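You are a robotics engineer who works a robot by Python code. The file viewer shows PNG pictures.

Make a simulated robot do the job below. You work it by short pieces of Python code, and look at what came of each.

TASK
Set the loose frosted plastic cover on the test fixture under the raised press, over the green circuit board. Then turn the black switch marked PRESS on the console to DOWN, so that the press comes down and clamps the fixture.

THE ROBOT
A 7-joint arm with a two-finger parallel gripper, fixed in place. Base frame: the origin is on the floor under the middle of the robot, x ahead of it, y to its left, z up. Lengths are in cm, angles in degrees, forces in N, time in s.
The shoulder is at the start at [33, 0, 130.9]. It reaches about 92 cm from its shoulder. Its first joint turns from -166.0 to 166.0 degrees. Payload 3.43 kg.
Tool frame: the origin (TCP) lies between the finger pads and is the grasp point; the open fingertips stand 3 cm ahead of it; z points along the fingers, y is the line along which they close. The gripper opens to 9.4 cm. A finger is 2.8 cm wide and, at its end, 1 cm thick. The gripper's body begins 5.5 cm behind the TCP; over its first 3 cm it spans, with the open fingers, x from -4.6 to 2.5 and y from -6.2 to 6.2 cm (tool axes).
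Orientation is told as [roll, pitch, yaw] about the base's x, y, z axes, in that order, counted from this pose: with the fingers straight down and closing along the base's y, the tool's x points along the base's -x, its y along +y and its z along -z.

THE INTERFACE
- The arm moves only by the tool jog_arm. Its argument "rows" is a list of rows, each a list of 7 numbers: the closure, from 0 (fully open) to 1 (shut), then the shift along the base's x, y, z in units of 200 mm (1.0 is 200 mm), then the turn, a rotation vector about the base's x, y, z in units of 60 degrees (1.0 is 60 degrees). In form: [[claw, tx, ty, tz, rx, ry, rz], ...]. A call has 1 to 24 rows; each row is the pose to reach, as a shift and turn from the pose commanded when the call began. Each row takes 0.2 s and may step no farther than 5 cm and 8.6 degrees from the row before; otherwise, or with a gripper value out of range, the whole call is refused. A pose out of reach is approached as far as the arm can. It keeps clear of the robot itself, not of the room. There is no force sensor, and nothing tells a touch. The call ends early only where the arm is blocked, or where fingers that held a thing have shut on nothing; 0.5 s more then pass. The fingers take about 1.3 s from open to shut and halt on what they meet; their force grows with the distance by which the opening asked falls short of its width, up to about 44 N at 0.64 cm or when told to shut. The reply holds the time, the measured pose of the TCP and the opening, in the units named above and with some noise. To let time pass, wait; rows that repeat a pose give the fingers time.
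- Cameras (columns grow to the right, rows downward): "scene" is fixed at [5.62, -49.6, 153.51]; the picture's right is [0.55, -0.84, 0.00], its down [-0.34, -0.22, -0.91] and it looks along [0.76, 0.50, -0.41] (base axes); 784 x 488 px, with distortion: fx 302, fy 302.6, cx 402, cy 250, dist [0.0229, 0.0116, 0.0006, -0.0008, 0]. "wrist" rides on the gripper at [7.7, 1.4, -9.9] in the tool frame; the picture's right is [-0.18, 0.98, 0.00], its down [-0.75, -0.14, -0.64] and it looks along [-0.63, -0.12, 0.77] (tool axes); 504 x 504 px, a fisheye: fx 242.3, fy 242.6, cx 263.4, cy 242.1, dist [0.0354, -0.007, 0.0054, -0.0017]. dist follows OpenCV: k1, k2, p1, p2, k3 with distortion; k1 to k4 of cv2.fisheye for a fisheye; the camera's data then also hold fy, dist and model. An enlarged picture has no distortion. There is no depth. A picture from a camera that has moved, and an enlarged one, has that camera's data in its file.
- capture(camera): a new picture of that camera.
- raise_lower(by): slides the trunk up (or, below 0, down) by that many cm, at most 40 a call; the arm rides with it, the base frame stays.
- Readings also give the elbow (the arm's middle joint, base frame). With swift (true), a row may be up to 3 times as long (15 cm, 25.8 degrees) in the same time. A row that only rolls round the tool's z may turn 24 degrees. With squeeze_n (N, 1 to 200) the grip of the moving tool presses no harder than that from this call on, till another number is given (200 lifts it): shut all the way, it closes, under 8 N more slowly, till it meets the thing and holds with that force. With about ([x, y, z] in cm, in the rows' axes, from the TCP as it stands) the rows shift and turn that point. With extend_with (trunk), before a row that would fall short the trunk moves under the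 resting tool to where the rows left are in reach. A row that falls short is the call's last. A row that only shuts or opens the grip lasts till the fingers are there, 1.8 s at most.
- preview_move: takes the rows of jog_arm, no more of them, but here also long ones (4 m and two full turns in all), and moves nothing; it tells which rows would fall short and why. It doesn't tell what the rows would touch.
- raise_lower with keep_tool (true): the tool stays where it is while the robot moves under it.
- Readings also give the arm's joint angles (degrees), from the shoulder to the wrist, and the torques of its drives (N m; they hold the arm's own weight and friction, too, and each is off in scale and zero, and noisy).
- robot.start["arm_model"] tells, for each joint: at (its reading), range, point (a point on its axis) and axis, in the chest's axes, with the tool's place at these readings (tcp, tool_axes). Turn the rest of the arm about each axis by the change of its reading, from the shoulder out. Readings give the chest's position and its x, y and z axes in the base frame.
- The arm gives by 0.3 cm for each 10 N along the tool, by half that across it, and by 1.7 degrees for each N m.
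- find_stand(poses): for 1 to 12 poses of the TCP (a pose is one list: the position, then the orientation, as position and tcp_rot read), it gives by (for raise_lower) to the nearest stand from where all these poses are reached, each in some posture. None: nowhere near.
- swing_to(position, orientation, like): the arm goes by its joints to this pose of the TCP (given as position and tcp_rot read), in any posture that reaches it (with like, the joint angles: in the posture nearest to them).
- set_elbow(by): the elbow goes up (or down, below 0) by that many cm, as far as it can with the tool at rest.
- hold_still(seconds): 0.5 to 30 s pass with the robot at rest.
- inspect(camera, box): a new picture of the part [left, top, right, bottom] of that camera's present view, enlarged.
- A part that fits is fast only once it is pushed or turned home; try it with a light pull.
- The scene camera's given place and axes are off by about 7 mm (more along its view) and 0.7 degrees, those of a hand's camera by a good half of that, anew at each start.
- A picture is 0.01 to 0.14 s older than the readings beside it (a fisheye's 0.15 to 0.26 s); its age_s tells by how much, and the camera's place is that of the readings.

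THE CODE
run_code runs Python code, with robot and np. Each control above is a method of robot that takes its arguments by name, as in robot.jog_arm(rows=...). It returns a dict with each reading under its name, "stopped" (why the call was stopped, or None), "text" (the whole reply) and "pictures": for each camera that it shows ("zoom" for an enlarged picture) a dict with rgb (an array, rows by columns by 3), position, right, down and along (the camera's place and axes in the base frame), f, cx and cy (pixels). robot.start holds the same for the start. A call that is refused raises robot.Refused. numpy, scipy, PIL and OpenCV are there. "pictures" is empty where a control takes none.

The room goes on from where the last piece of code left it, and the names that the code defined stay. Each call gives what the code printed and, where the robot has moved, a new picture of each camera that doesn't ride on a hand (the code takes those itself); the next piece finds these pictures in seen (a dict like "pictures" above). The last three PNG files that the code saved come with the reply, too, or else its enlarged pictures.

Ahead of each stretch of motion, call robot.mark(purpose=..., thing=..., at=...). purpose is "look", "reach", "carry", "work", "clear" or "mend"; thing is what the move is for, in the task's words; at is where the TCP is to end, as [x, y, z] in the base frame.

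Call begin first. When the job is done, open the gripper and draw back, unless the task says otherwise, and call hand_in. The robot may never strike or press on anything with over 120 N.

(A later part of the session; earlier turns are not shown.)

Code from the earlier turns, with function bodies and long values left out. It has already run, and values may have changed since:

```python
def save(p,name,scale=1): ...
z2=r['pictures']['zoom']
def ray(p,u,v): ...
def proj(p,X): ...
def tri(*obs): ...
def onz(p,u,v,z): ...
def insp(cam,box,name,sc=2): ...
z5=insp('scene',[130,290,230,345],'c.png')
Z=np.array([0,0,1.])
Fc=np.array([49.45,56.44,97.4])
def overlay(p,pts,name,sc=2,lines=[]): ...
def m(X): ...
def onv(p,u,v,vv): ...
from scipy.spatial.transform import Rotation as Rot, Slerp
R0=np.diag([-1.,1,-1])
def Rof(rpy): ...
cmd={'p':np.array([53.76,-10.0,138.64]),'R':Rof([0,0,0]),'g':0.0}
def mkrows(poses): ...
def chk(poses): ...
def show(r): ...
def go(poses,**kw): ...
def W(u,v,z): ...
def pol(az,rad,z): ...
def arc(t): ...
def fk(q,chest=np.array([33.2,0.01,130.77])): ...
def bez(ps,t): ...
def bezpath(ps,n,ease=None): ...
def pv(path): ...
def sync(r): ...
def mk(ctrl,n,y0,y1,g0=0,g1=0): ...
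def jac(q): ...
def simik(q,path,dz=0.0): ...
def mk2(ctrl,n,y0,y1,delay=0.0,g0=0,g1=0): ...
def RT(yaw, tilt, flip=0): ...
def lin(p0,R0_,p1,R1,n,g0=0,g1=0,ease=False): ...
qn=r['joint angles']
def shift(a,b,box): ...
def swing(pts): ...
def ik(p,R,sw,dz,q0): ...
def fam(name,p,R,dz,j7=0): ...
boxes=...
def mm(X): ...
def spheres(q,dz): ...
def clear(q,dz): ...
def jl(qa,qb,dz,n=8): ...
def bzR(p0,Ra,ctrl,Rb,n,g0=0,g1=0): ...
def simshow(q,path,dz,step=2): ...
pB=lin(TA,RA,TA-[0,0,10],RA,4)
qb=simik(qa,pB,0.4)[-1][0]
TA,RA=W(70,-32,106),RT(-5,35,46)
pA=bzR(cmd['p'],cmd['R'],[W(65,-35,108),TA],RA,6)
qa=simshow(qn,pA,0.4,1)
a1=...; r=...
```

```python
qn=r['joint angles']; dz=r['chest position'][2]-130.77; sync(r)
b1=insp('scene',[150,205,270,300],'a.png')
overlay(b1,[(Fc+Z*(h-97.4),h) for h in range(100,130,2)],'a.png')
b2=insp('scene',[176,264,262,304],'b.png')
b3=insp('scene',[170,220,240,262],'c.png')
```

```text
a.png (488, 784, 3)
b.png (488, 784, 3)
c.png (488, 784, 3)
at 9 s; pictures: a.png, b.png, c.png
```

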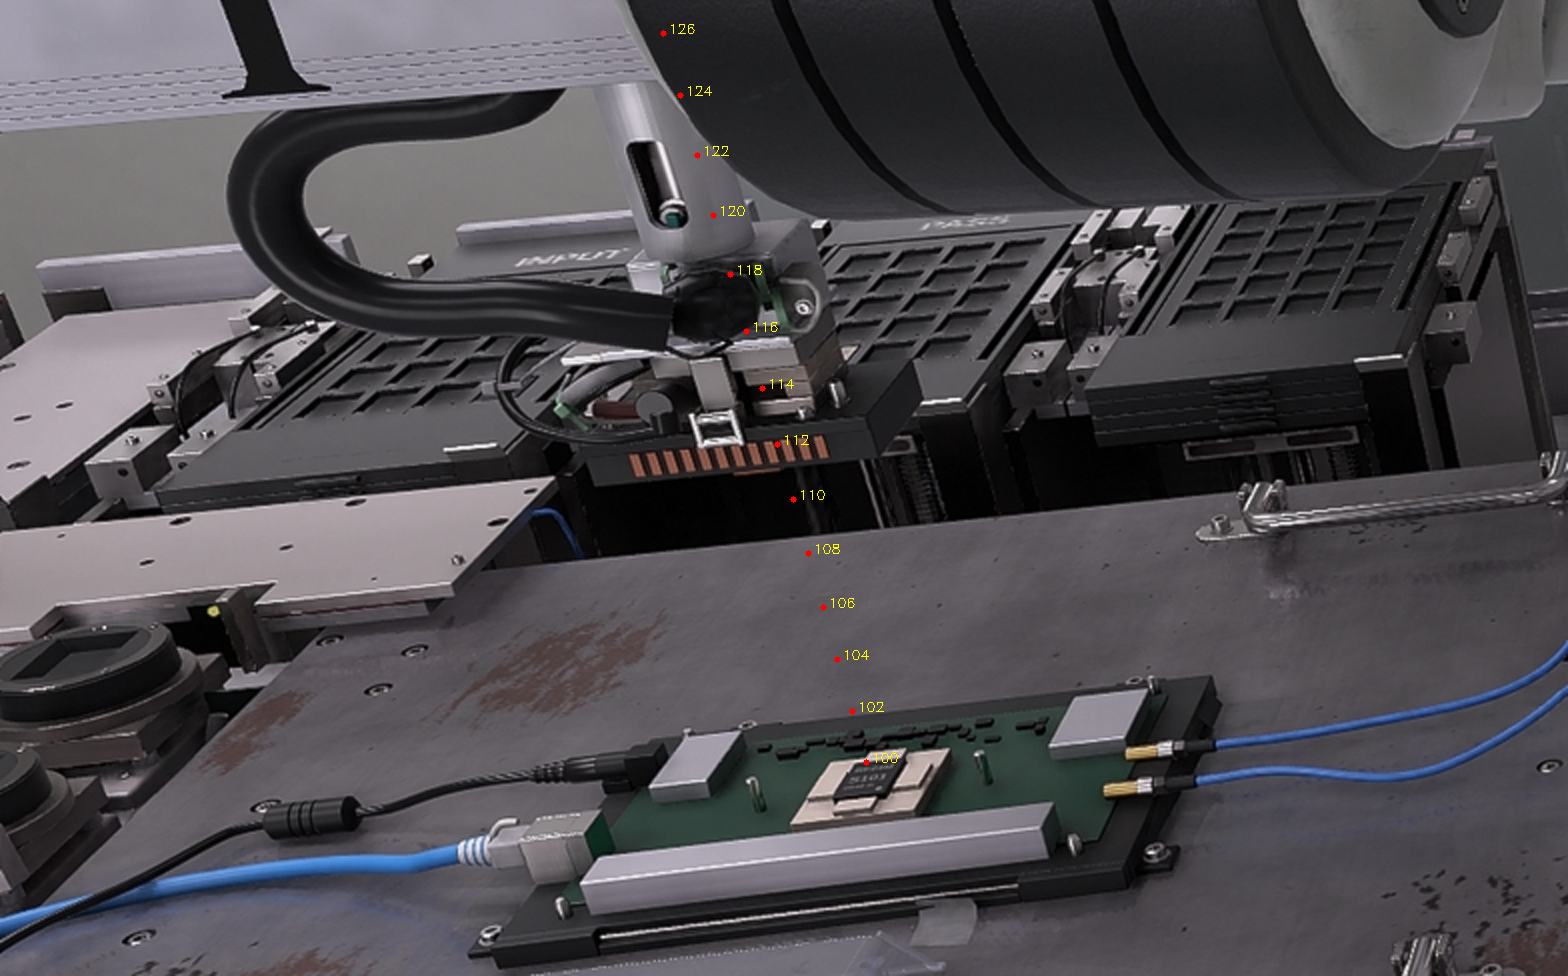

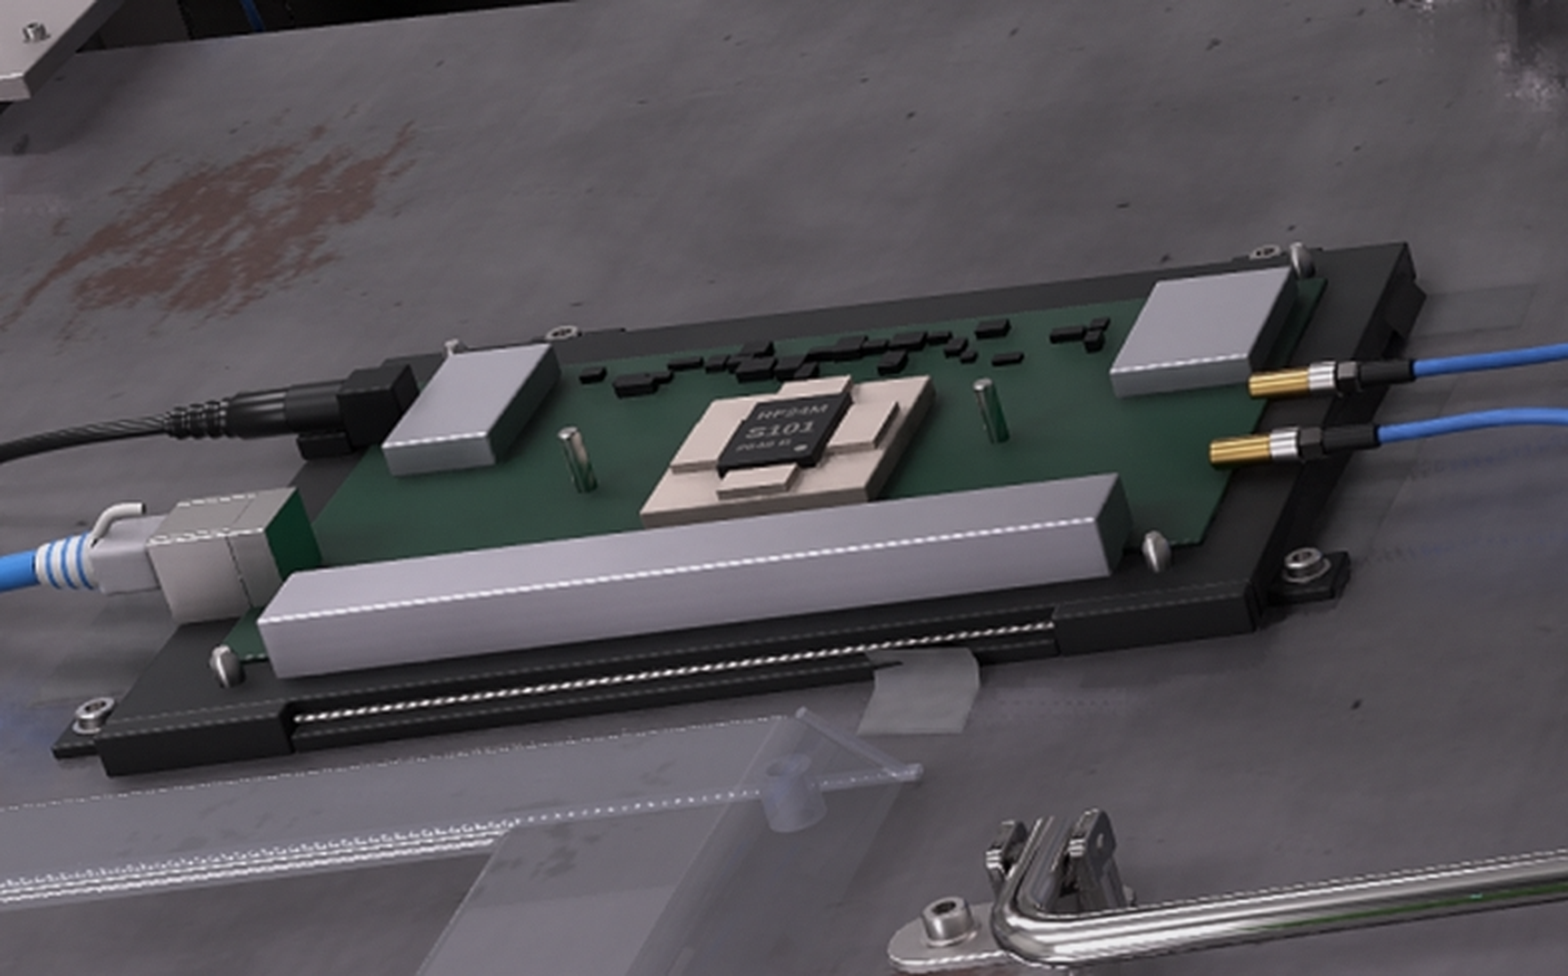

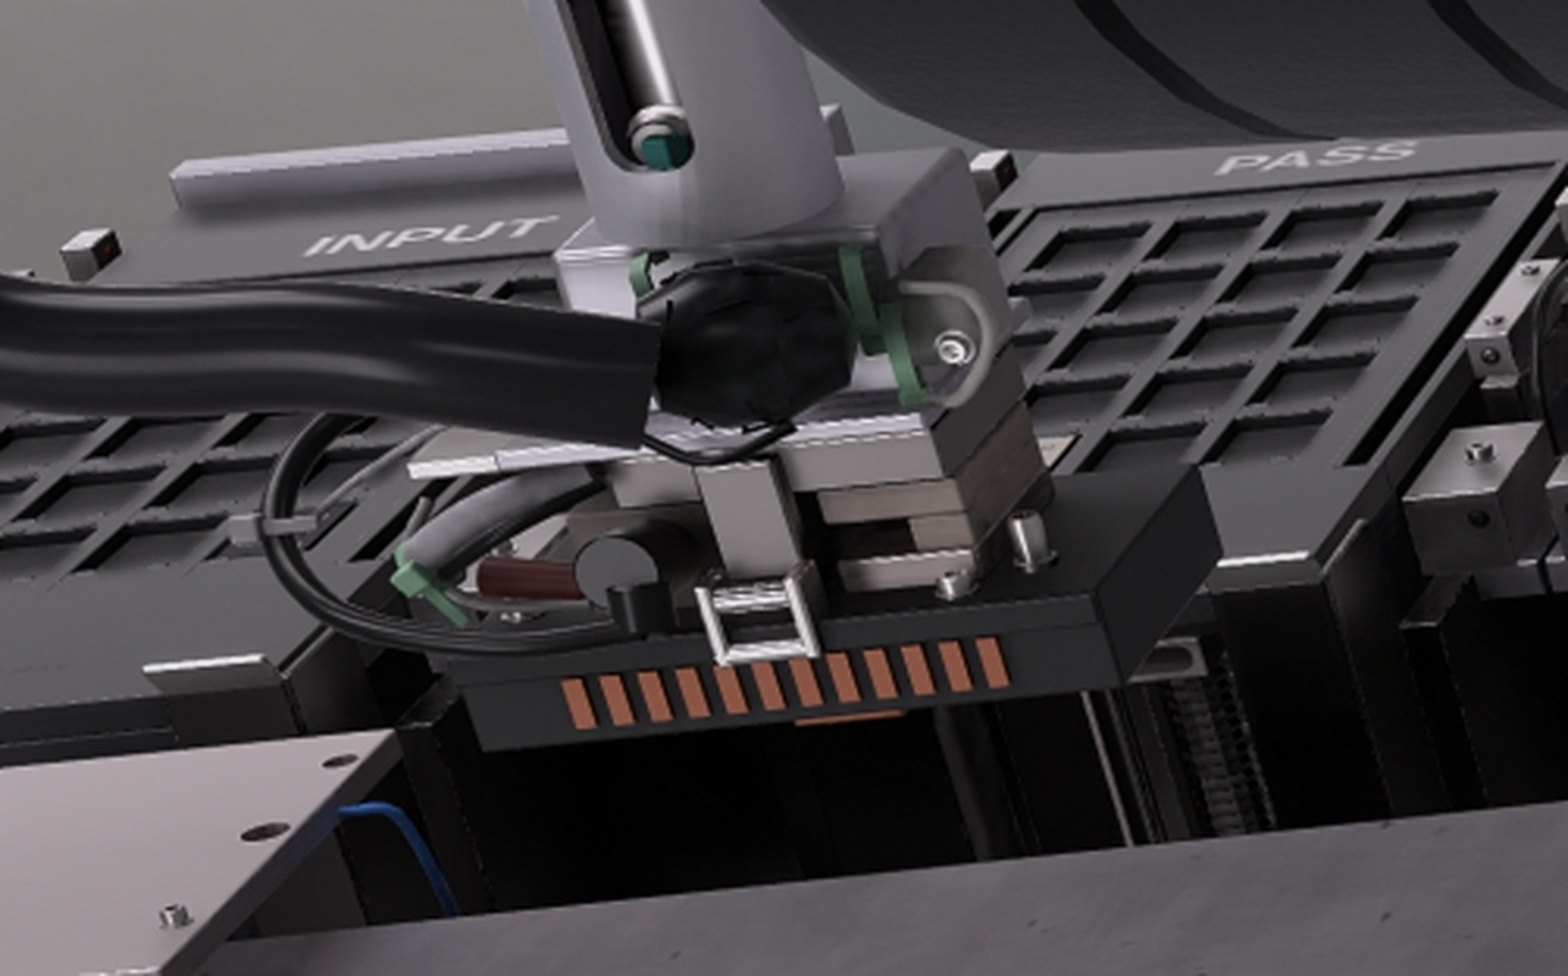

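```python
boxes['press']=([-5,-4.5,111.5],[4,3,130]); boxes['hood']=([-60,-20,127.5],[25,30,145])
for vv in [-18,-15,-12,-9]: print(vv,onv(a1,285/2,224/2,vv),onv(a1,350/2,514/2,vv))
for vv in [-7,-6,-5]: print(vv,onv(a1,280/2,211/2,vv))
pre=W(6,-18,109); Rg=RT(46.7,40,180)
for q1 in [[-35,8,25,130,0,-93,-125],[-25,8,15,130,0,-93,-125]]:
    jl(qn,q1,dz)
    p1,R1,_=fk(q1); p1=p1+[0,0,dz]; R1=Rot.from_matrix(R1@R0)
    pa=bzR(p1,R1,[W(45,-17,107),W(25,-18,106),pre],Rg,14)+lin(pre,Rg,W(2,-18,101),Rg,2)+lin(W(2,-18,104),Rg,W(7,-1.5,103),Rg,4)
    simshow(q1,pa,dz)
```

```text
-18 [ -1.25 -18.   141.74] [ -2.36 -18.   129.62]
-15 [ -2.67 -15.   141.35] [ -3.81 -15.   128.82]
-12 [ -4.08 -12.   140.95] [ -5.26 -12.   128.02]
-9 [ -5.49  -9.   140.55] [ -6.72  -9.   127.21]
-7 [ -6.47  -7.   140.87]
-6 [ -6.94  -6.   140.74]
-5 [ -7.41  -5.   140.61]
   [ -38.   73.  101.  116.  -35.  -80. -125.] T [ 70. -32. 106.] E [ 36. -18. 129.] dev 0 (np.float64(4.0), 'el', 'hood')
   [ -37.   65.   92.  118.  -31.  -82. -125.] T [ 74. -34. 110.] E [ 36. -20. 125.] dev 6 (np.float64(4.4), 'el', 'hood')
   [ -37.   56.   82.  120.  -26.  -83. -125.] T [ 76. -35. 113.] E [ 36. -22. 121.] dev 10 (np.float64(6.0), 'el', 'hood')
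   [ -37.   48.   73.  121.  -22.  -85. -125.] T [ 77. -33. 117.] E [ 35. -25. 117.] dev 13 (np.float64(8.6), 'el', 'hood')
   [ -36.   40.   63.  123.  -18.  -87. -125.] T [ 76. -31. 119.] E [ 35. -28. 113.] dev 14 (np.float64(8.0), 'el', 'plate')
   [ -36.   32.   54.  125.  -13.  -88. -125.] T [ 74. -27. 119.] E [ 34. -32. 110.] dev 14 (np.float64(7.1), 'el', 'plate')
   [ -36.   24.   44.  127.   -9.  -90. -125.] T [ 71. -23. 118.] E [ 33. -35. 108.] dev 12 (np.float64(6.9), 'el', 'console')
   [ -35.   16.   35.  128.   -4.  -91. -125.] T [ 66. -19. 115.] E [ 32. -40. 106.] dev 7 (np.float64(8.7), 'el', 'console')
   [ -35.    8.   25.  130.    0.  -93. -125.] T [ 59. -17. 111.] E [ 30. -44. 104.] dev 0 (np.float64(6.6), 'fing', 'knobs')
     [ -41.   -3.   19.  137.   -2.  -88. -125.] T [ 52. -17. 109.] E [ 28. -51. 103.] W [ 45. -30. 124.] sw -1 (np.float64(5.7), 'fing', 'knobs')
     [ -48.  -12.   12.  141.   -7.  -85. -126.] T [ 44. -17. 108.] E [ 28. -56. 104.] W [ 38. -31. 122.] sw -5 (np.float64(5.2), 'fing', 'knobs')
     [ -55.  -17.    4.  143.  -15.  -83. -127.] T [ 36. -17. 107.] E [ 28. -60. 104.] W [ 32. -31. 122.] sw -5 (np.float64(4.9), 'fing', 'knobs')
     [ -62.  -18.   -4.  143.  -24.  -85. -128.] T [ 29. -18. 107.] E [ 29. -60. 104.] W [ 25. -32. 122.] sw -2 (np.float64(3.3), 'fing', 'plate')
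     [ -69.  -15.  -12.  140.  -30.  -89. -131.] T [ 21. -18. 107.] E [ 28. -58. 104.] W [ 19. -32. 122.] sw 1 (np.float64(3.5), 'fing', 'plate')
     [ -74.   -8.  -18.  136.  -33.  -96. -135.] T [ 14. -18. 108.] E [ 27. -54. 103.] W [ 13. -32. 123.] sw 2 (np.float64(3.1), 'cam', 'hood')
     [ -79.    0.  -23.  130.  -33. -103. -140.] T [  6. -18. 109.] E [ 24. -50. 104.] W [  6. -31. 125.] sw 1 (np.float64(1.9), 'cam', 'hood')
     [ -81.   -3.  -24.  117.  -34.  -90. -129.] T [  2. -18. 101.] E [ 25. -52. 103.] W [  2. -31. 117.] sw 2 (np.float64(-1.6), 'fing', 'plate')
     [ -75.    5.  -19.  114.  -27.  -89. -139.] T [  4. -10. 104.] E [ 22. -47. 104.] W [  5. -23. 119.] sw 0 (np.float64(0.5), 'fing', 'plate')
     [ -70.   13.  -15.  104.  -21.  -84. -145.] T [  7.  -2. 103.] E [ 21. -42. 105.] W [  7. -15. 119.] sw 0 (np.float64(0.0), 'fing', 'plate')
   [ -38.   73.  101.  116.  -35.  -80. -125.] T [ 70. -32. 106.] E [ 36. -18. 129.] dev 0 (np.float64(4.0), 'el', 'hood')
   [ -36.   65.   90.  118.  -31.  -82. -125.] T [ 74. -35. 110.] E [ 37. -20. 125.] dev 7 (np.float64(5.0), 'el', 'hood')
   [ -35.   56.   80.  120.  -26.  -83. -125.] T [ 77. -36. 115.] E [ 37. -22. 121.] dev 12 (np.float64(7.0), 'el', 'hood')
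   [ -33.   48.   69.  121.  -22.  -85. -125.] T [ 78. -35. 119.] E [ 37. -25. 117.] dev 16 (np.float64(9.7), 'up', 'hood')
   [ -31.   40.   58.  123.  -18.  -87. -125.] T [ 78. -32. 121.] E [ 37. -28. 114.] dev 17 (np.float64(9.0), 'el', 'plate')
   [ -30.   32.   47.  125.  -13.  -88. -125.] T [ 76. -28. 122.] E [ 36. -32. 111.] dev 17 (np.float64(7.4), 'el', 'console')
   [ -28.   24.   37.  127.   -9.  -90. -125.] T [ 72. -23. 120.] E [ 35. -36. 108.] dev 13 (np.float64(6.9), 'el', 'console')
   [ -27.   16.   26.  128.   -4.  -91. -125.] T [ 67. -20. 116.] E [ 33. -40. 106.] dev 8 (np.float64(8.6), 'el', 'console')
   [ -25.    8.   15.  130.    0.  -93. -125.] T [ 60. -17. 111.] E [ 31. -44. 104.] dev 0 (np.float64(7.3), 'fing', 'knobs')
     [ -31.   -2.   10.  137.   -2.  -89. -127.] T [ 52. -17. 110.] E [ 28. -50. 103.] W [ 45. -30. 124.] sw 0 (np.float64(6.1), 'fing', 'knobs')
     [ -37.  -11.    3.  141.   -8.  -85. -129.] T [ 45. -17. 108.] E [ 26. -56. 104.] W [ 39. -31. 123.] sw -2 (np.float64(5.4), 'fing', 'knobs')
     [ -44.  -16.   -5.  143.  -16.  -83. -131.] T [ 37. -17. 108.] E [ 26. -59. 104.] W [ 32. -31. 122.] sw -2 (np.float64(5.0), 'fing', 'knobs')
     [ -51.  -18.  -13.  142.  -24.  -84. -132.] T [ 29. -18. 107.] E [ 27. -60. 104.] W [ 26. -32. 122.] sw 1 (np.float64(3.6), 'fing', 'plate')
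     [ -58.  -15.  -21.  140.  -31.  -88. -134.] T [ 21. -18. 107.] E [ 27. -59. 104.] W [ 19. -32. 122.] sw 4 (np.float64(3.5), 'fing', 'plate')
     [ -64.   -9.  -28.  136.  -34.  -95. -137.] T [ 14. -18. 108.] E [ 26. -55. 104.] W [ 13. -32. 123.] sw 4 (np.float64(3.1), 'cam', 'hood')
     [ -69.    0.  -33.  130.  -33. -103. -140.] T [  6. -18. 109.] E [ 24. -50. 104.] W [  6. -31. 125.] sw 1 (np.float64(1.9), 'cam', 'hood')
     [ -70.   -3.  -35.  117.  -34.  -90. -130.] T [  2. -18. 101.] E [ 24. -52. 103.] W [  2. -31. 117.] sw 3 (np.float64(-1.6), 'fing', 'plate')
     [ -65.    6.  -30.  114.  -26.  -90. -138.] T [  4. -10. 104.] E [ 23. -46. 104.] W [  5. -23. 119.] sw -1 (np.float64(0.5), 'fing', 'plate')
     [ -60.   13.  -26.  104.  -19.  -84. -143.] T [  7.  -2. 103.] E [ 22. -41. 105.] W [  7. -15. 119.] sw -3 (np.float64(0.0), 'fing', 'plate')
at 9 s; pictures: none, as the robot has not moved
```

```python
q1=[-35,8,25,130,0,-93,-125]
p1,R1,_=fk(q1); p1=p1+[-0.15,0,dz]; R1=Rot.from_matrix(R1@R0)
robot.mark(purpose='reach',thing='frosted plastic cover',at=[float(a) for a in pre])
r=robot.swing_to(position=p1.tolist(),orientation=R1.as_euler('xyz',degrees=True).tolist(),like=q1); show(r)
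cmd['p'],cmd['R']=p1,R1
print(p1,R1.as_euler('xyz',degrees=True))
w4=robot.capture(camera='wrist')['pictures']['wrist']; save(w4,'w.png',2)
```

```text
{'stopped': None, 'time_s': 14.3, 'position': [80.94, 3.86, 110.85], 'tcp_rot': [-40.1, 20.7, 126.2], 'width': 9.39, 'joint angles': [-110.4, -46.4, 73.1, 132.6, 14.1, -77.8, -73.1], 'joint torques': [0.76, -7.85, 5.26, 4.66, -1.69, 0.32, 0.23], 'elbow': [45.33, -23.42, 114.54], 'chest position': [33.01, -0.04, 140.8]}
[ 80.91569882   3.83584879 110.94548511] [-40.2126314   20.5759321  126.24025261]
at 14 s; pictures: scene, w.png
```

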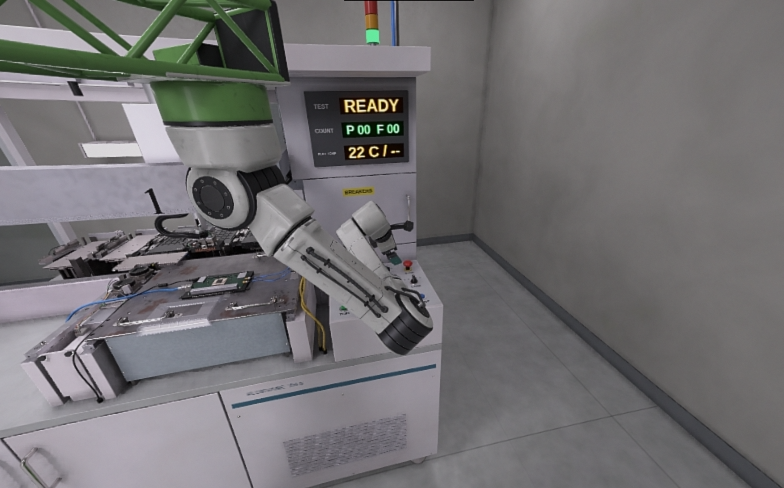

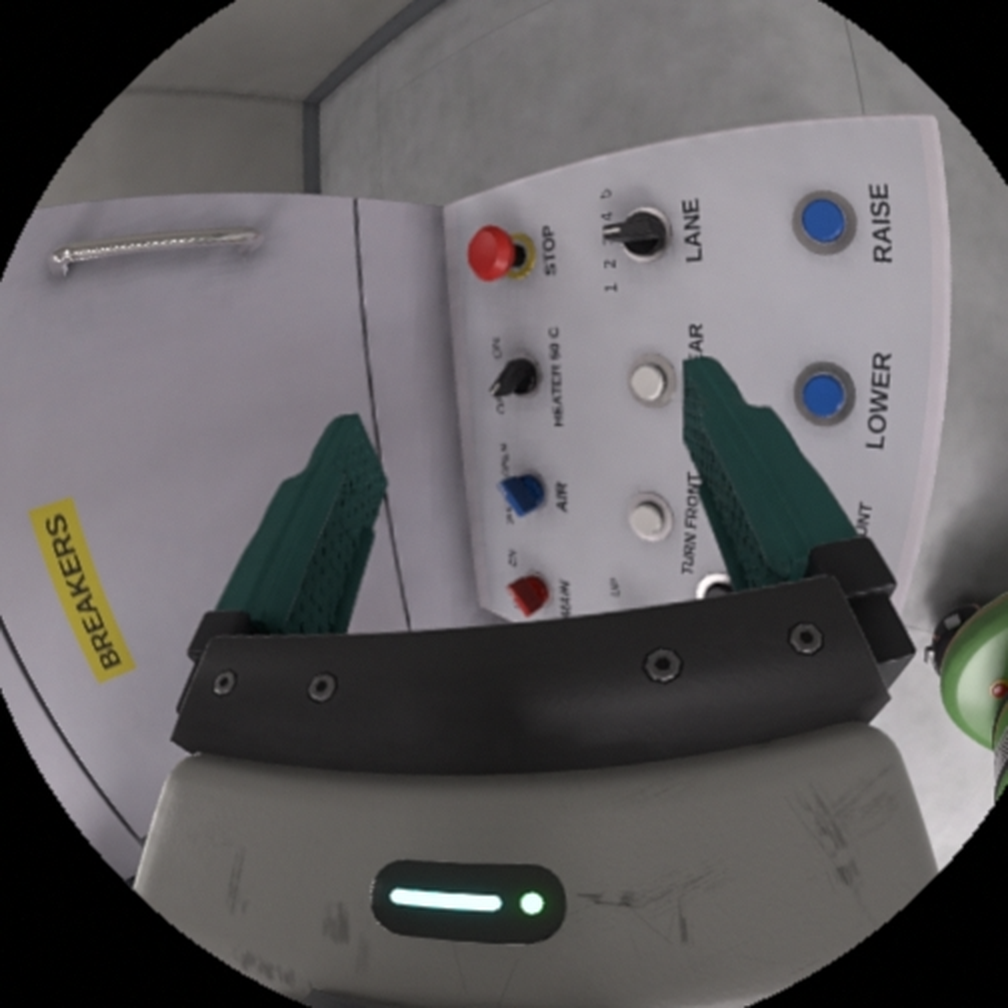

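```python
qn=r['joint angles']; dz=r['chest position'][2]-130.77
pre=W(5,-19,108)
pa=bzR(cmd['p'],cmd['R'],[W(45,-14,107),W(25,-14,105),pre],Rg,14)
ex=lin(pre,Rg,W(2,-18,101),Rg,2)+lin(W(2,-18,104),Rg,W(7,-1.5,103),Rg,4)
simshow(qn,pa+ex,dz)
print(chk(pa)[0],pv(pa+ex))
```

```text
[-111.  -46.   62.  136.    5.  -78.  -76.] T [ 51. -16. 109.] E [ 51. -60. 114.] W [ 45. -28. 124.] sw -51 (np.float64(4.7), 'fing', 'knobs')
     [-116.  -45.   53.  139.   -3.  -80.  -79.] T [ 44. -15. 108.] E [ 51. -58. 113.] W [ 38. -28. 122.] sw -51 (np.float64(3.4), 'fing', 'knobs')
     [-124.  -44.   46.  140.  -10.  -85.  -82.] T [ 36. -15. 107.] E [ 51. -55. 112.] W [ 31. -29. 121.] sw -49 (np.float64(2.7), 'fing', 'knobs')
     [-135.  -40.   44.  140.  -15.  -91.  -87.] T [ 28. -15. 107.] E [ 49. -50. 111.] W [ 25. -29. 121.] sw -44 (np.float64(2.4), 'fing', 'plate')
     [-149.  -35.   46.  139.  -18.  -98.  -94.] T [ 20. -16. 107.] E [ 45. -46. 109.] W [ 18. -30. 121.] sw -38 (np.float64(2.7), 'fing', 'plate')
     [-165.  -28.   53.  136.  -19. -105. -103.] T [ 13. -17. 107.] E [ 39. -42. 107.] W [ 12. -31. 122.] sw -30 (np.float64(3.7), 'fing', 'plate')
     [-187.  -22.   69.  132.  -19. -111. -114.] T [  5. -19. 108.] E [ 32. -40. 106.] W [  5. -32. 124.] sw -24 (np.float64(2.9), 'cam', 'hood')
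     [-186.  -21.   64.  119.  -21. -100. -107.] T [  2. -18. 101.] E [ 32. -41. 106.] W [  2. -31. 117.] sw -24 (np.float64(-1.6), 'fing', 'plate')
     [-193.  -26.   82.  116.  -11.  -97. -114.] T [  4. -10. 104.] E [ 33. -37. 107.] W [  4. -23. 119.] sw -29 (np.float64(0.5), 'fing', 'plate')
     [-196.  -33.   90.  107.   -3.  -88. -115.] T [  7.  -2. 103.] E [ 34. -33. 110.] W [  7. -15. 119.] sw -36 (np.float64(0.0), 'fing', 'plate')
(3.92, 6.2) every row is in reach
at 14 s; pictures: scene
```

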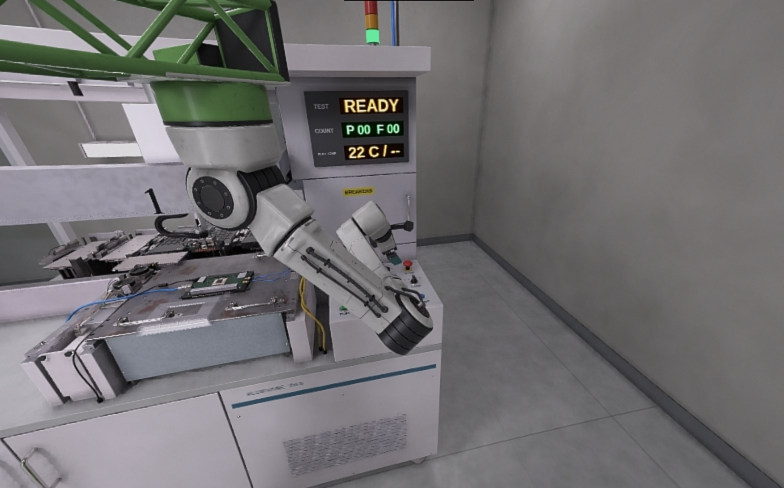

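```python
pre=W(12,-18,107.5)
pa=bzR(cmd['p'],cmd['R'],[W(45,-14,108),W(28,-14,106.5),pre],Rg,13)
print(chk(pa)[0],pv(pa))
robot.mark(purpose='reach',thing='frosted plastic cover',at=[float(a) for a in W(2,-18,101)])
r=go(pa)
w5=robot.capture(camera='wrist')['pictures']['wrist']; save(w5,'w.png',2)
```

```text
(3.66, 6.7) every row is in reach
{'stopped': None, 'time_s': 17.4, 'position': [46.0, 34.99, 107.22], 'tcp_rot': [0.1, 39.9, -133.3], 'width': 9.39, 'joint angles': [-149.5, -17.4, 46.5, 136.6, -21.8, -102.1, -128.8], 'joint torques': [1.49, 2.04, 0.46, 5.99, -1.4, 0.45, 0.23], 'elbow': [41.53, -2.16, 104.74], 'chest position': [33.03, -0.05, 140.77]}
at 17 s; pictures: scene, w.png
```

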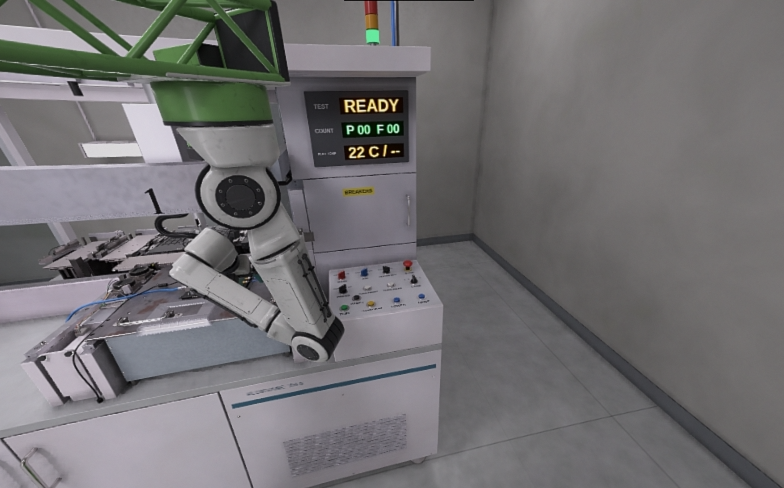

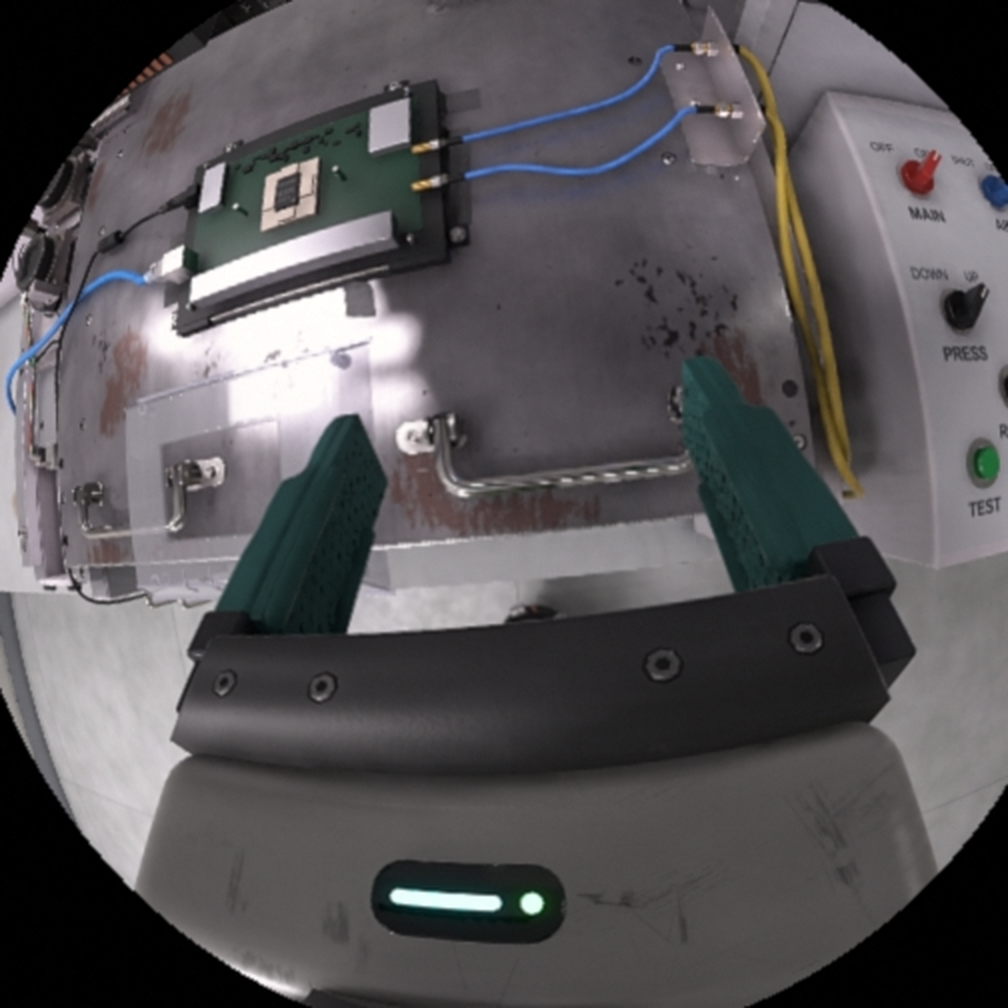

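```python
r5=r
c1=insp('wrist',[55,165,200,310],'a.png',3)
c2=insp('wrist',[80,30,245,175],'b.png',3)
c3=insp('wrist',[450,120,504,190],'c.png',2)
for a in (c1,c2,c3): print({k:v for k,v in a.items() if k in('f','cx','cy','position')})
print(cmd['p'])
```

```text
a.png (504, 504, 3)
b.png (504, 504, 3)
c.png (504, 504, 3)
{'position': array([ 46.71,  33.77, 119.83]), 'f': 560.0, 'cx': 653.4, 'cy': 267.3}
{'position': array([ 46.71,  33.77, 119.83]), 'f': 403.4, 'cx': 535.3, 'cy': 618.2}
{'position': array([ 46.71,  33.77, 119.83]), 'f': 736.3, 'cx': -707.0, 'cy': 657.1}
[ 45.83854274  35.11027013 107.5       ]
at 17 s; pictures: a.png, b.png, c.png
```

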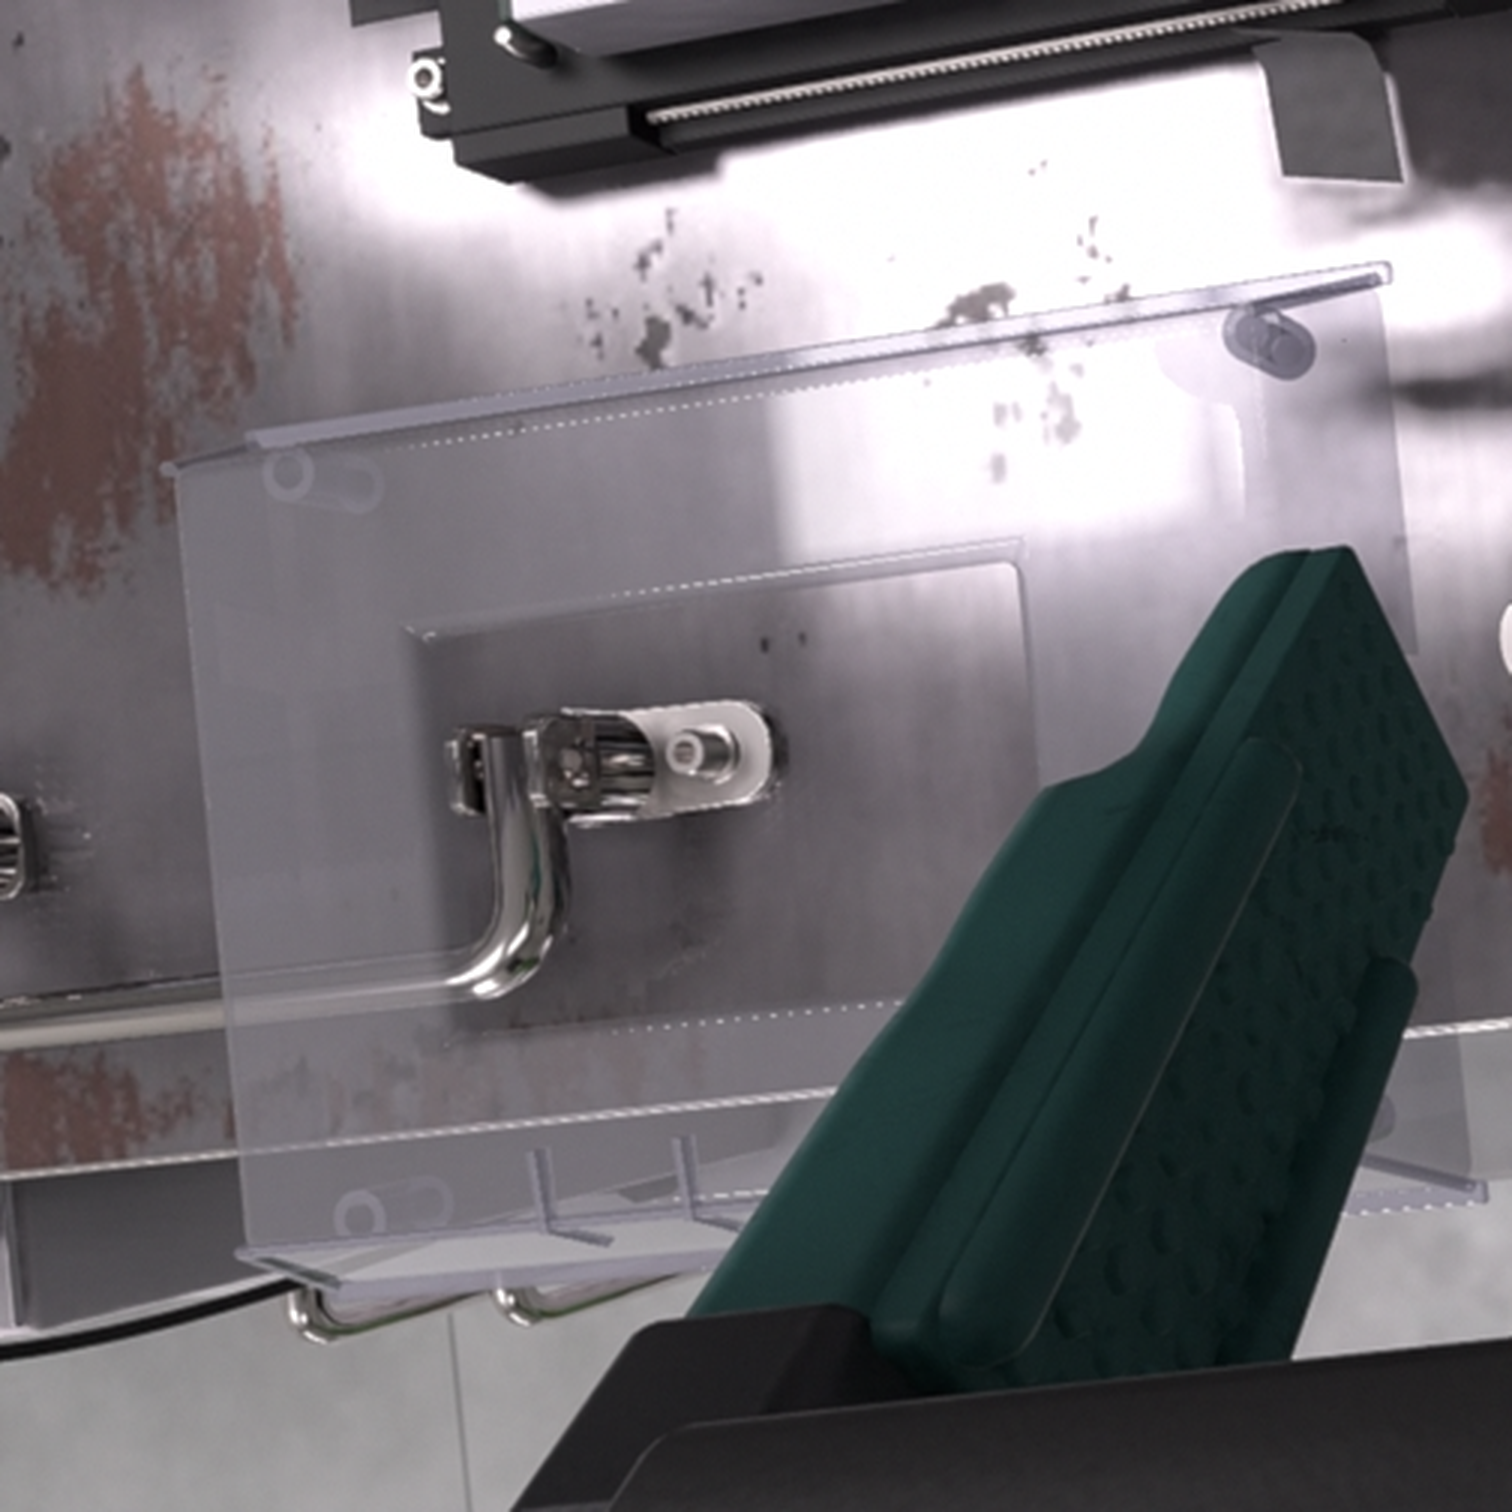

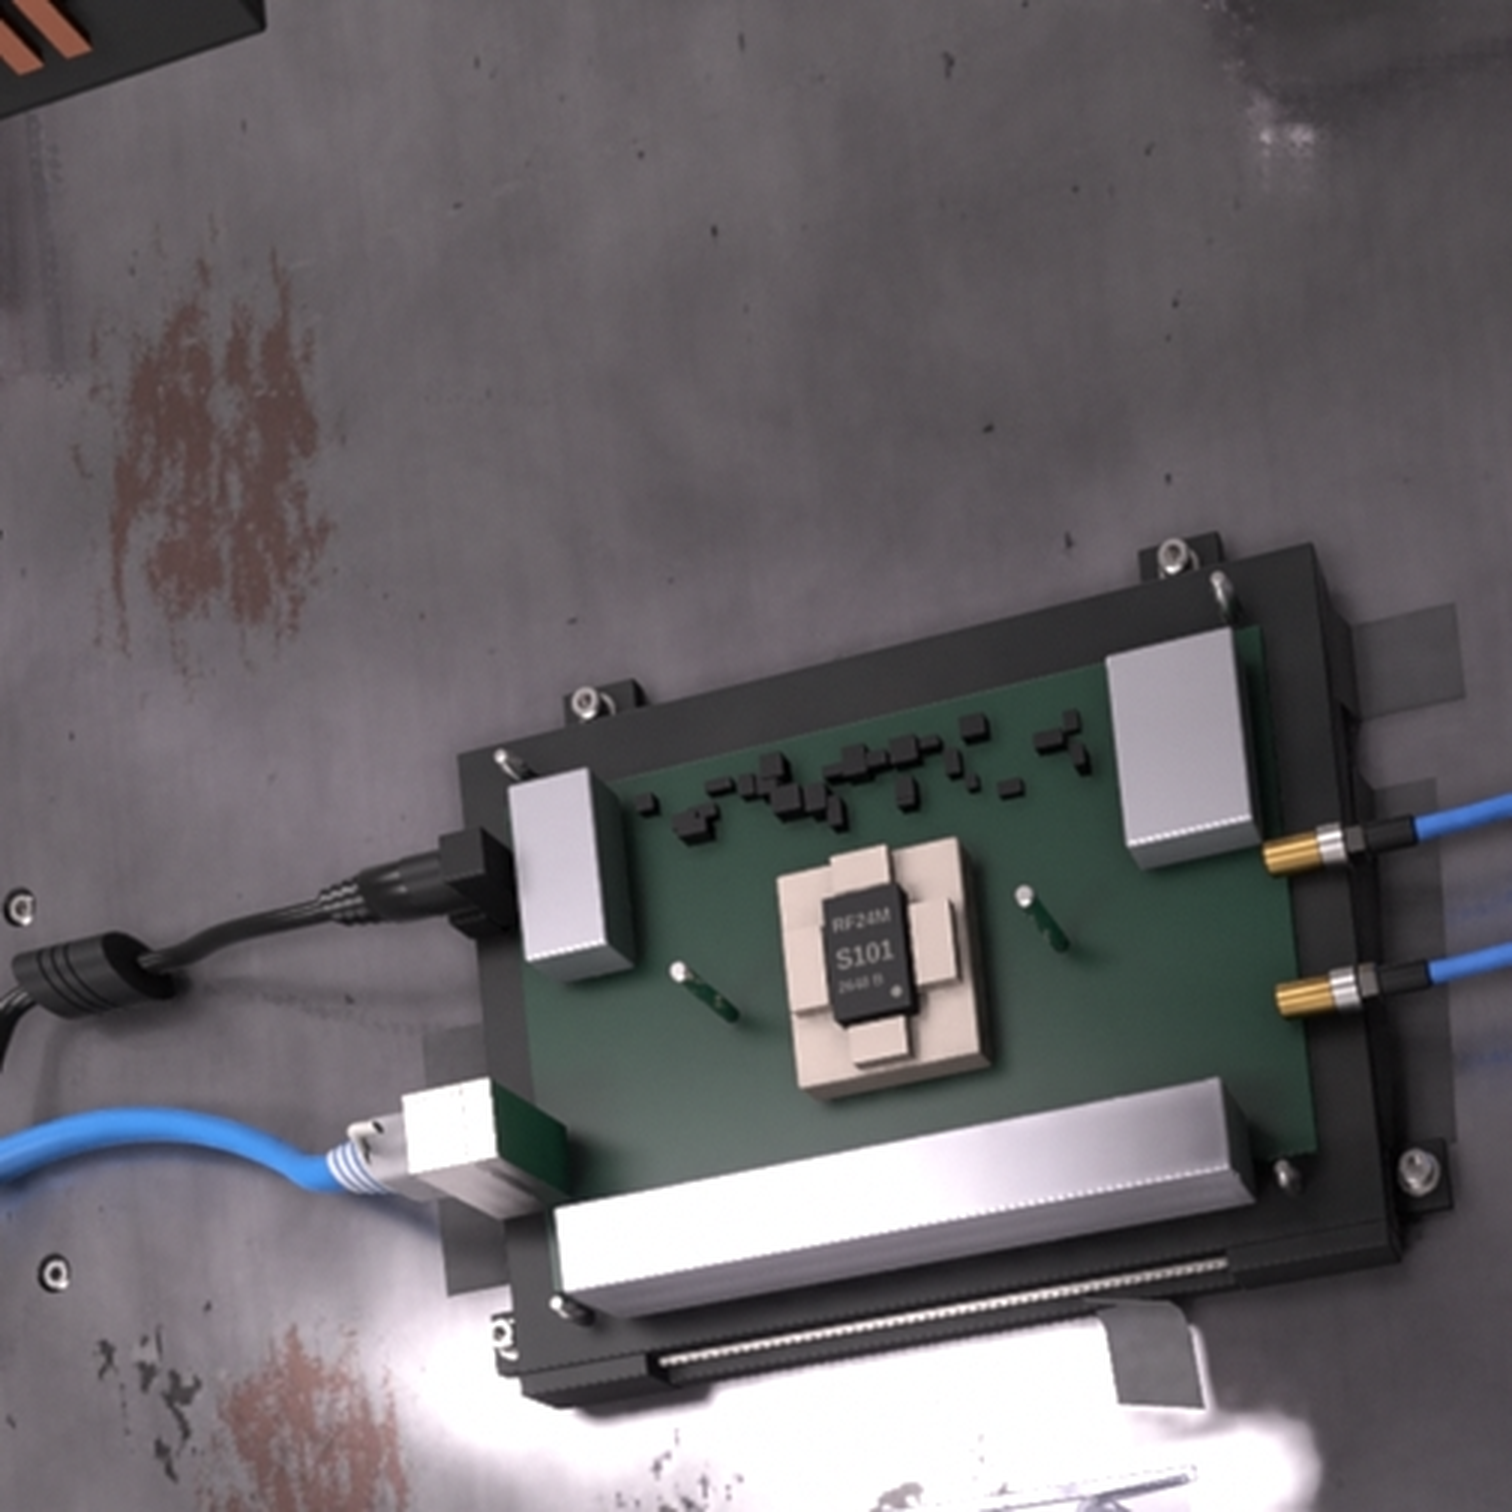

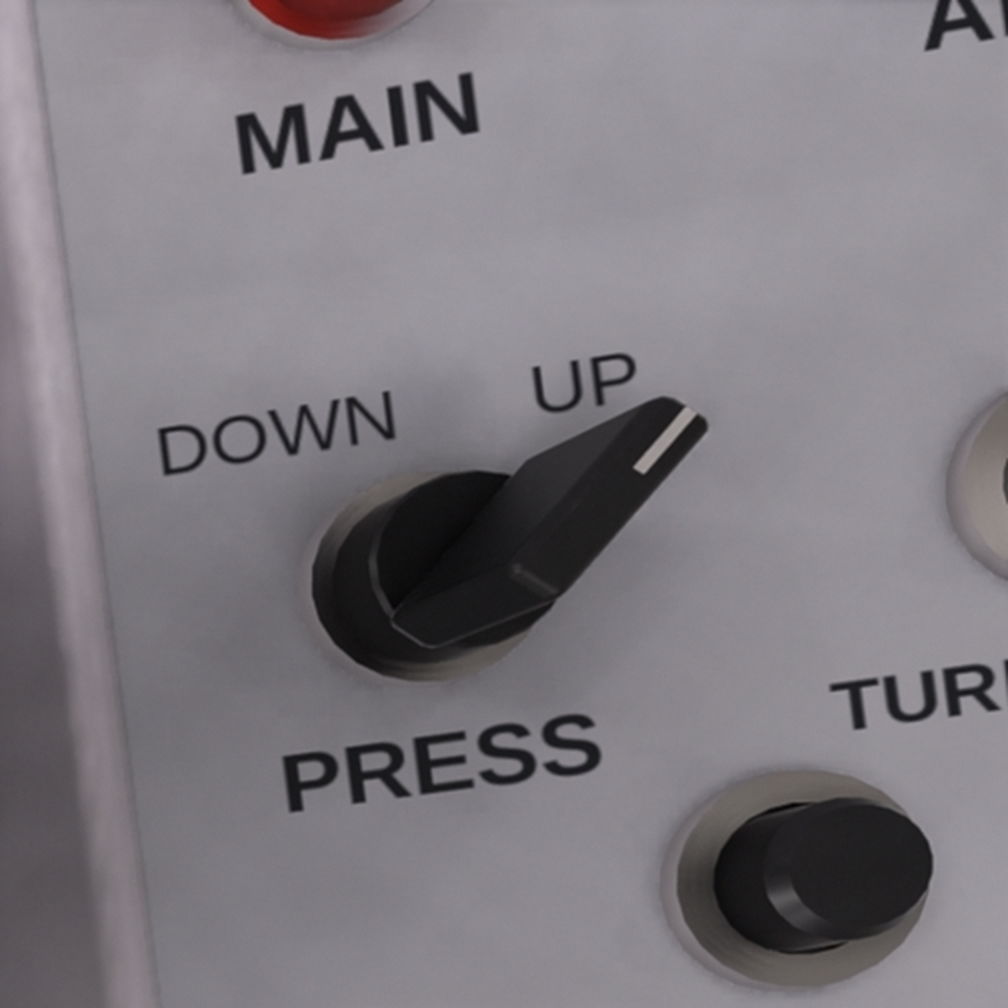

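```python
CV={'BLt':((168,468),(456,261)),'BLb':((252,437),(462,325)),'BRt':((1250,308),(1405,148)),'BRb':((1384,272),(1503,200)),'FLt':((242,1253),(133,634)),'FLb':((322,1290),(70,782)),'FRb':((1480,1191),(1277,618)),
'winBR':((1018,565),(1150,245)),'sBLt':((288,474),(515,300)),'sBLb':((358,484),(528,345)),'sBRt':((1252,335),(1387,197)),'sBRb':((1287,349),(1399,238)),'sFLt':((360,1215),(203,672)),'sFLb':((428,1203),(218,720)),'hscrewL':((684,752),(741,425)),'dotA':((765,644),(838,401)),'scrFL':((424,76),(786,142))}
def px(a,s): return ((a[0]+.5)/s-.5,(a[1]+.5)/s-.5)
for k,(a,b) in CV.items():
    X,e=tri((c1,*px(a,3)),(z5,*px(b,2))); print(k,m(X),e[0])
FX={'pFL':((556,1301),(221,648)),'pFR':((1281,1163),(1151,533)),'pBR':((1217,574),(1296,244)),'pBL':((499,753),(452,341)),'bFL':((578,1314),(230,680)),'bFR':((1292,1183),(1159,565)),'bBR':((1229,612),(1303,272)),
'gL':((678,971),(569,432)),'gR':((1024,895),(982,385)),'gRb':((1060,942),(999,437)),'scrFR':((1415,1166),(1302,557)),'scrBR':((1173,553),(1265,251)),'scrBL':((585,700),(562,331)),'chipdot':((897,991),(801,448)),'baseBR':((1311,544),(1406,243)),'baseFLt':((521,1380),(97,737)),'barBR':((1220,1079),(1116,474)),'barFR':((1231,1167),(1095,519)),'canBR':((1230,628),(1290,267)),'canFL':((1127,846),(1112,372)),'sma1':((1278,1000),(1211,453)),'sma2':((1266,858),(1250,385)),'rjBR':((490,1078),(297,488))}
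for k,(a,b) in FX.items():
    X,e=tri((c2,*px(a,3)),(b2,*px(b,2))); print(k,m(X),e[0])
X,e=tri((c2,*px((265,28),3)),(b3,*px((1120,686),2))); print('press FR bottom',m(X),e)
X,e=tri((c3,*px((692,410),2)),(z2,175,211.5)); print('mark end',m(X),e)
X,e=tri((c3,*px((860,864),2)),(z2,236,280)); print('reset',m(X),e)
```

```text
BLt [-14.17  -9.66  98.55] 0.02
BLb [-15.08  -8.65  96.57] 0.08
BRt [  2.93 -10.52  99.11] 0.1
BRb [ 4.02 -9.63 97.13] 0.15
FLt [-14.62 -21.11  98.47] 0.17
FLb [-15.84 -22.12  96.38] 0.3
FRb [  3.39 -22.71  96.65] 0.24
winBR [ -0.75 -13.33  99.2 ] 0.06
sBLt [-13.44  -9.68  97.54] 0.03
sBLb [-13.54  -9.62  96.46] 0.03
sBRt [  2.35 -10.48  98.01] 0.1
sBRb [  2.31 -10.4   96.98] 0.11
sFLt [-13.97 -20.91  97.36] 0.17
sFLb [-14.01 -20.98  96.36] 0.15
hscrewL [ -7.8  -14.74  97.2 ] 0.09
dotA [ -6.87 -13.21  96.52] 0.08
scrFL [-10.81  -3.93  97.15] 0.07
pFL [-8.36 -4.24 98.21] 0.08
pFR [ 7.31 -5.2  99.03] 0.18
pBR [  8.04   4.26 100.04] 0.26
pBL [-7.68  6.4  98.66] 0.23
bFL [-8.43 -4.22 97.58] 0.01
bFR [ 7.26 -5.15 98.31] 0.21
bBR [ 7.99  4.33 99.37] 0.29
gL [-3.73  0.49 99.45] 0.12
gR [  3.62  -0.33 100.01] 0.03
gRb [ 3.62 -0.27 98.84] 0.07
scrFR [ 9.61 -5.15 98.1 ] 0.29
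scrBR [ 7.06  5.64 99.31] 0.23
scrBL [-6.22  7.62 98.07] 0.23
chipdot [ 0.51 -0.79 99.3 ] 0.04
baseBR [ 9.61  5.42 99.18] 0.37
baseFLt [-10.38  -5.05  97.17] 0.02
barBR [ 6.62 -3.99 99.71] 0.14
barFR [ 6.56 -5.46 99.59] 0.15
canBR [  8.11   3.35 100.  ] 0.25
canFL [ 5.53  0.43 99.62] 0.15
sma1 [ 7.72 -2.36 99.06] 0.21
sma2 [7.900e+00 8.000e-02 9.916e+01] 0.22
rjBR [-8.06 -0.46 99.32] 0.15
press FR bottom [  3.88  -2.41 111.78] [0.43, 0.43]
mark end [42.65 -9.46 96.4 ] [1.01, 1.01]
reset [ 45.92 -16.03  94.64] [0.99, 0.99]
at 17 s; pictures: none, as the robot has not moved
```

```python
for zz in [98,99]:
    print(zz,[m(onz(c2,*px(FX[k][0],3),zz))[:2] for k in ['pFL','pFR','pBR','pBL']])
    print(zz,[m(onz(b2,*px(FX[k][1],2),zz))[:2] for k in ['pFL','pFR','pBR','pBL']])
for zz in [96.5,97.5]: print(zz,[m(onz(c1,*px(CV[k][0],3),zz))[:2] for k in ['sFLb','sBLb','sBRb']])
c4=insp('wrist',[300,50,440,260],'a.png',3)
c5=insp('wrist',[440,60,504,280],'b.png',2)
```

```text
98 [array([-8.45, -4.14]), array([ 6.81, -4.57]), array([7.2 , 6.49]), array([-8.01,  6.95])]
98 [array([-8.66, -3.72]), array([ 6.87, -3.28]), array([7.01, 8.66]), array([-8.58,  8.14])]
99 [array([-7.44, -4.79]), array([ 7.12, -5.21]), array([7.49, 5.34]), array([-7.02,  5.79])]
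99 [array([-7.76, -5.58]), array([ 7.48, -5.15]), array([7.63, 6.57]), array([-7.69,  6.07])]
96.5 [array([-14.08, -20.96]), array([-13.54,  -9.63]), array([  1.95, -10.22])]
97.5 [array([-12.89, -20.85]), array([-12.38, -10.  ]), array([  2.45, -10.58])]
a.png (504, 504, 3)
b.png (504, 504, 3)
at 17 s; pictures: a.png, b.png
```

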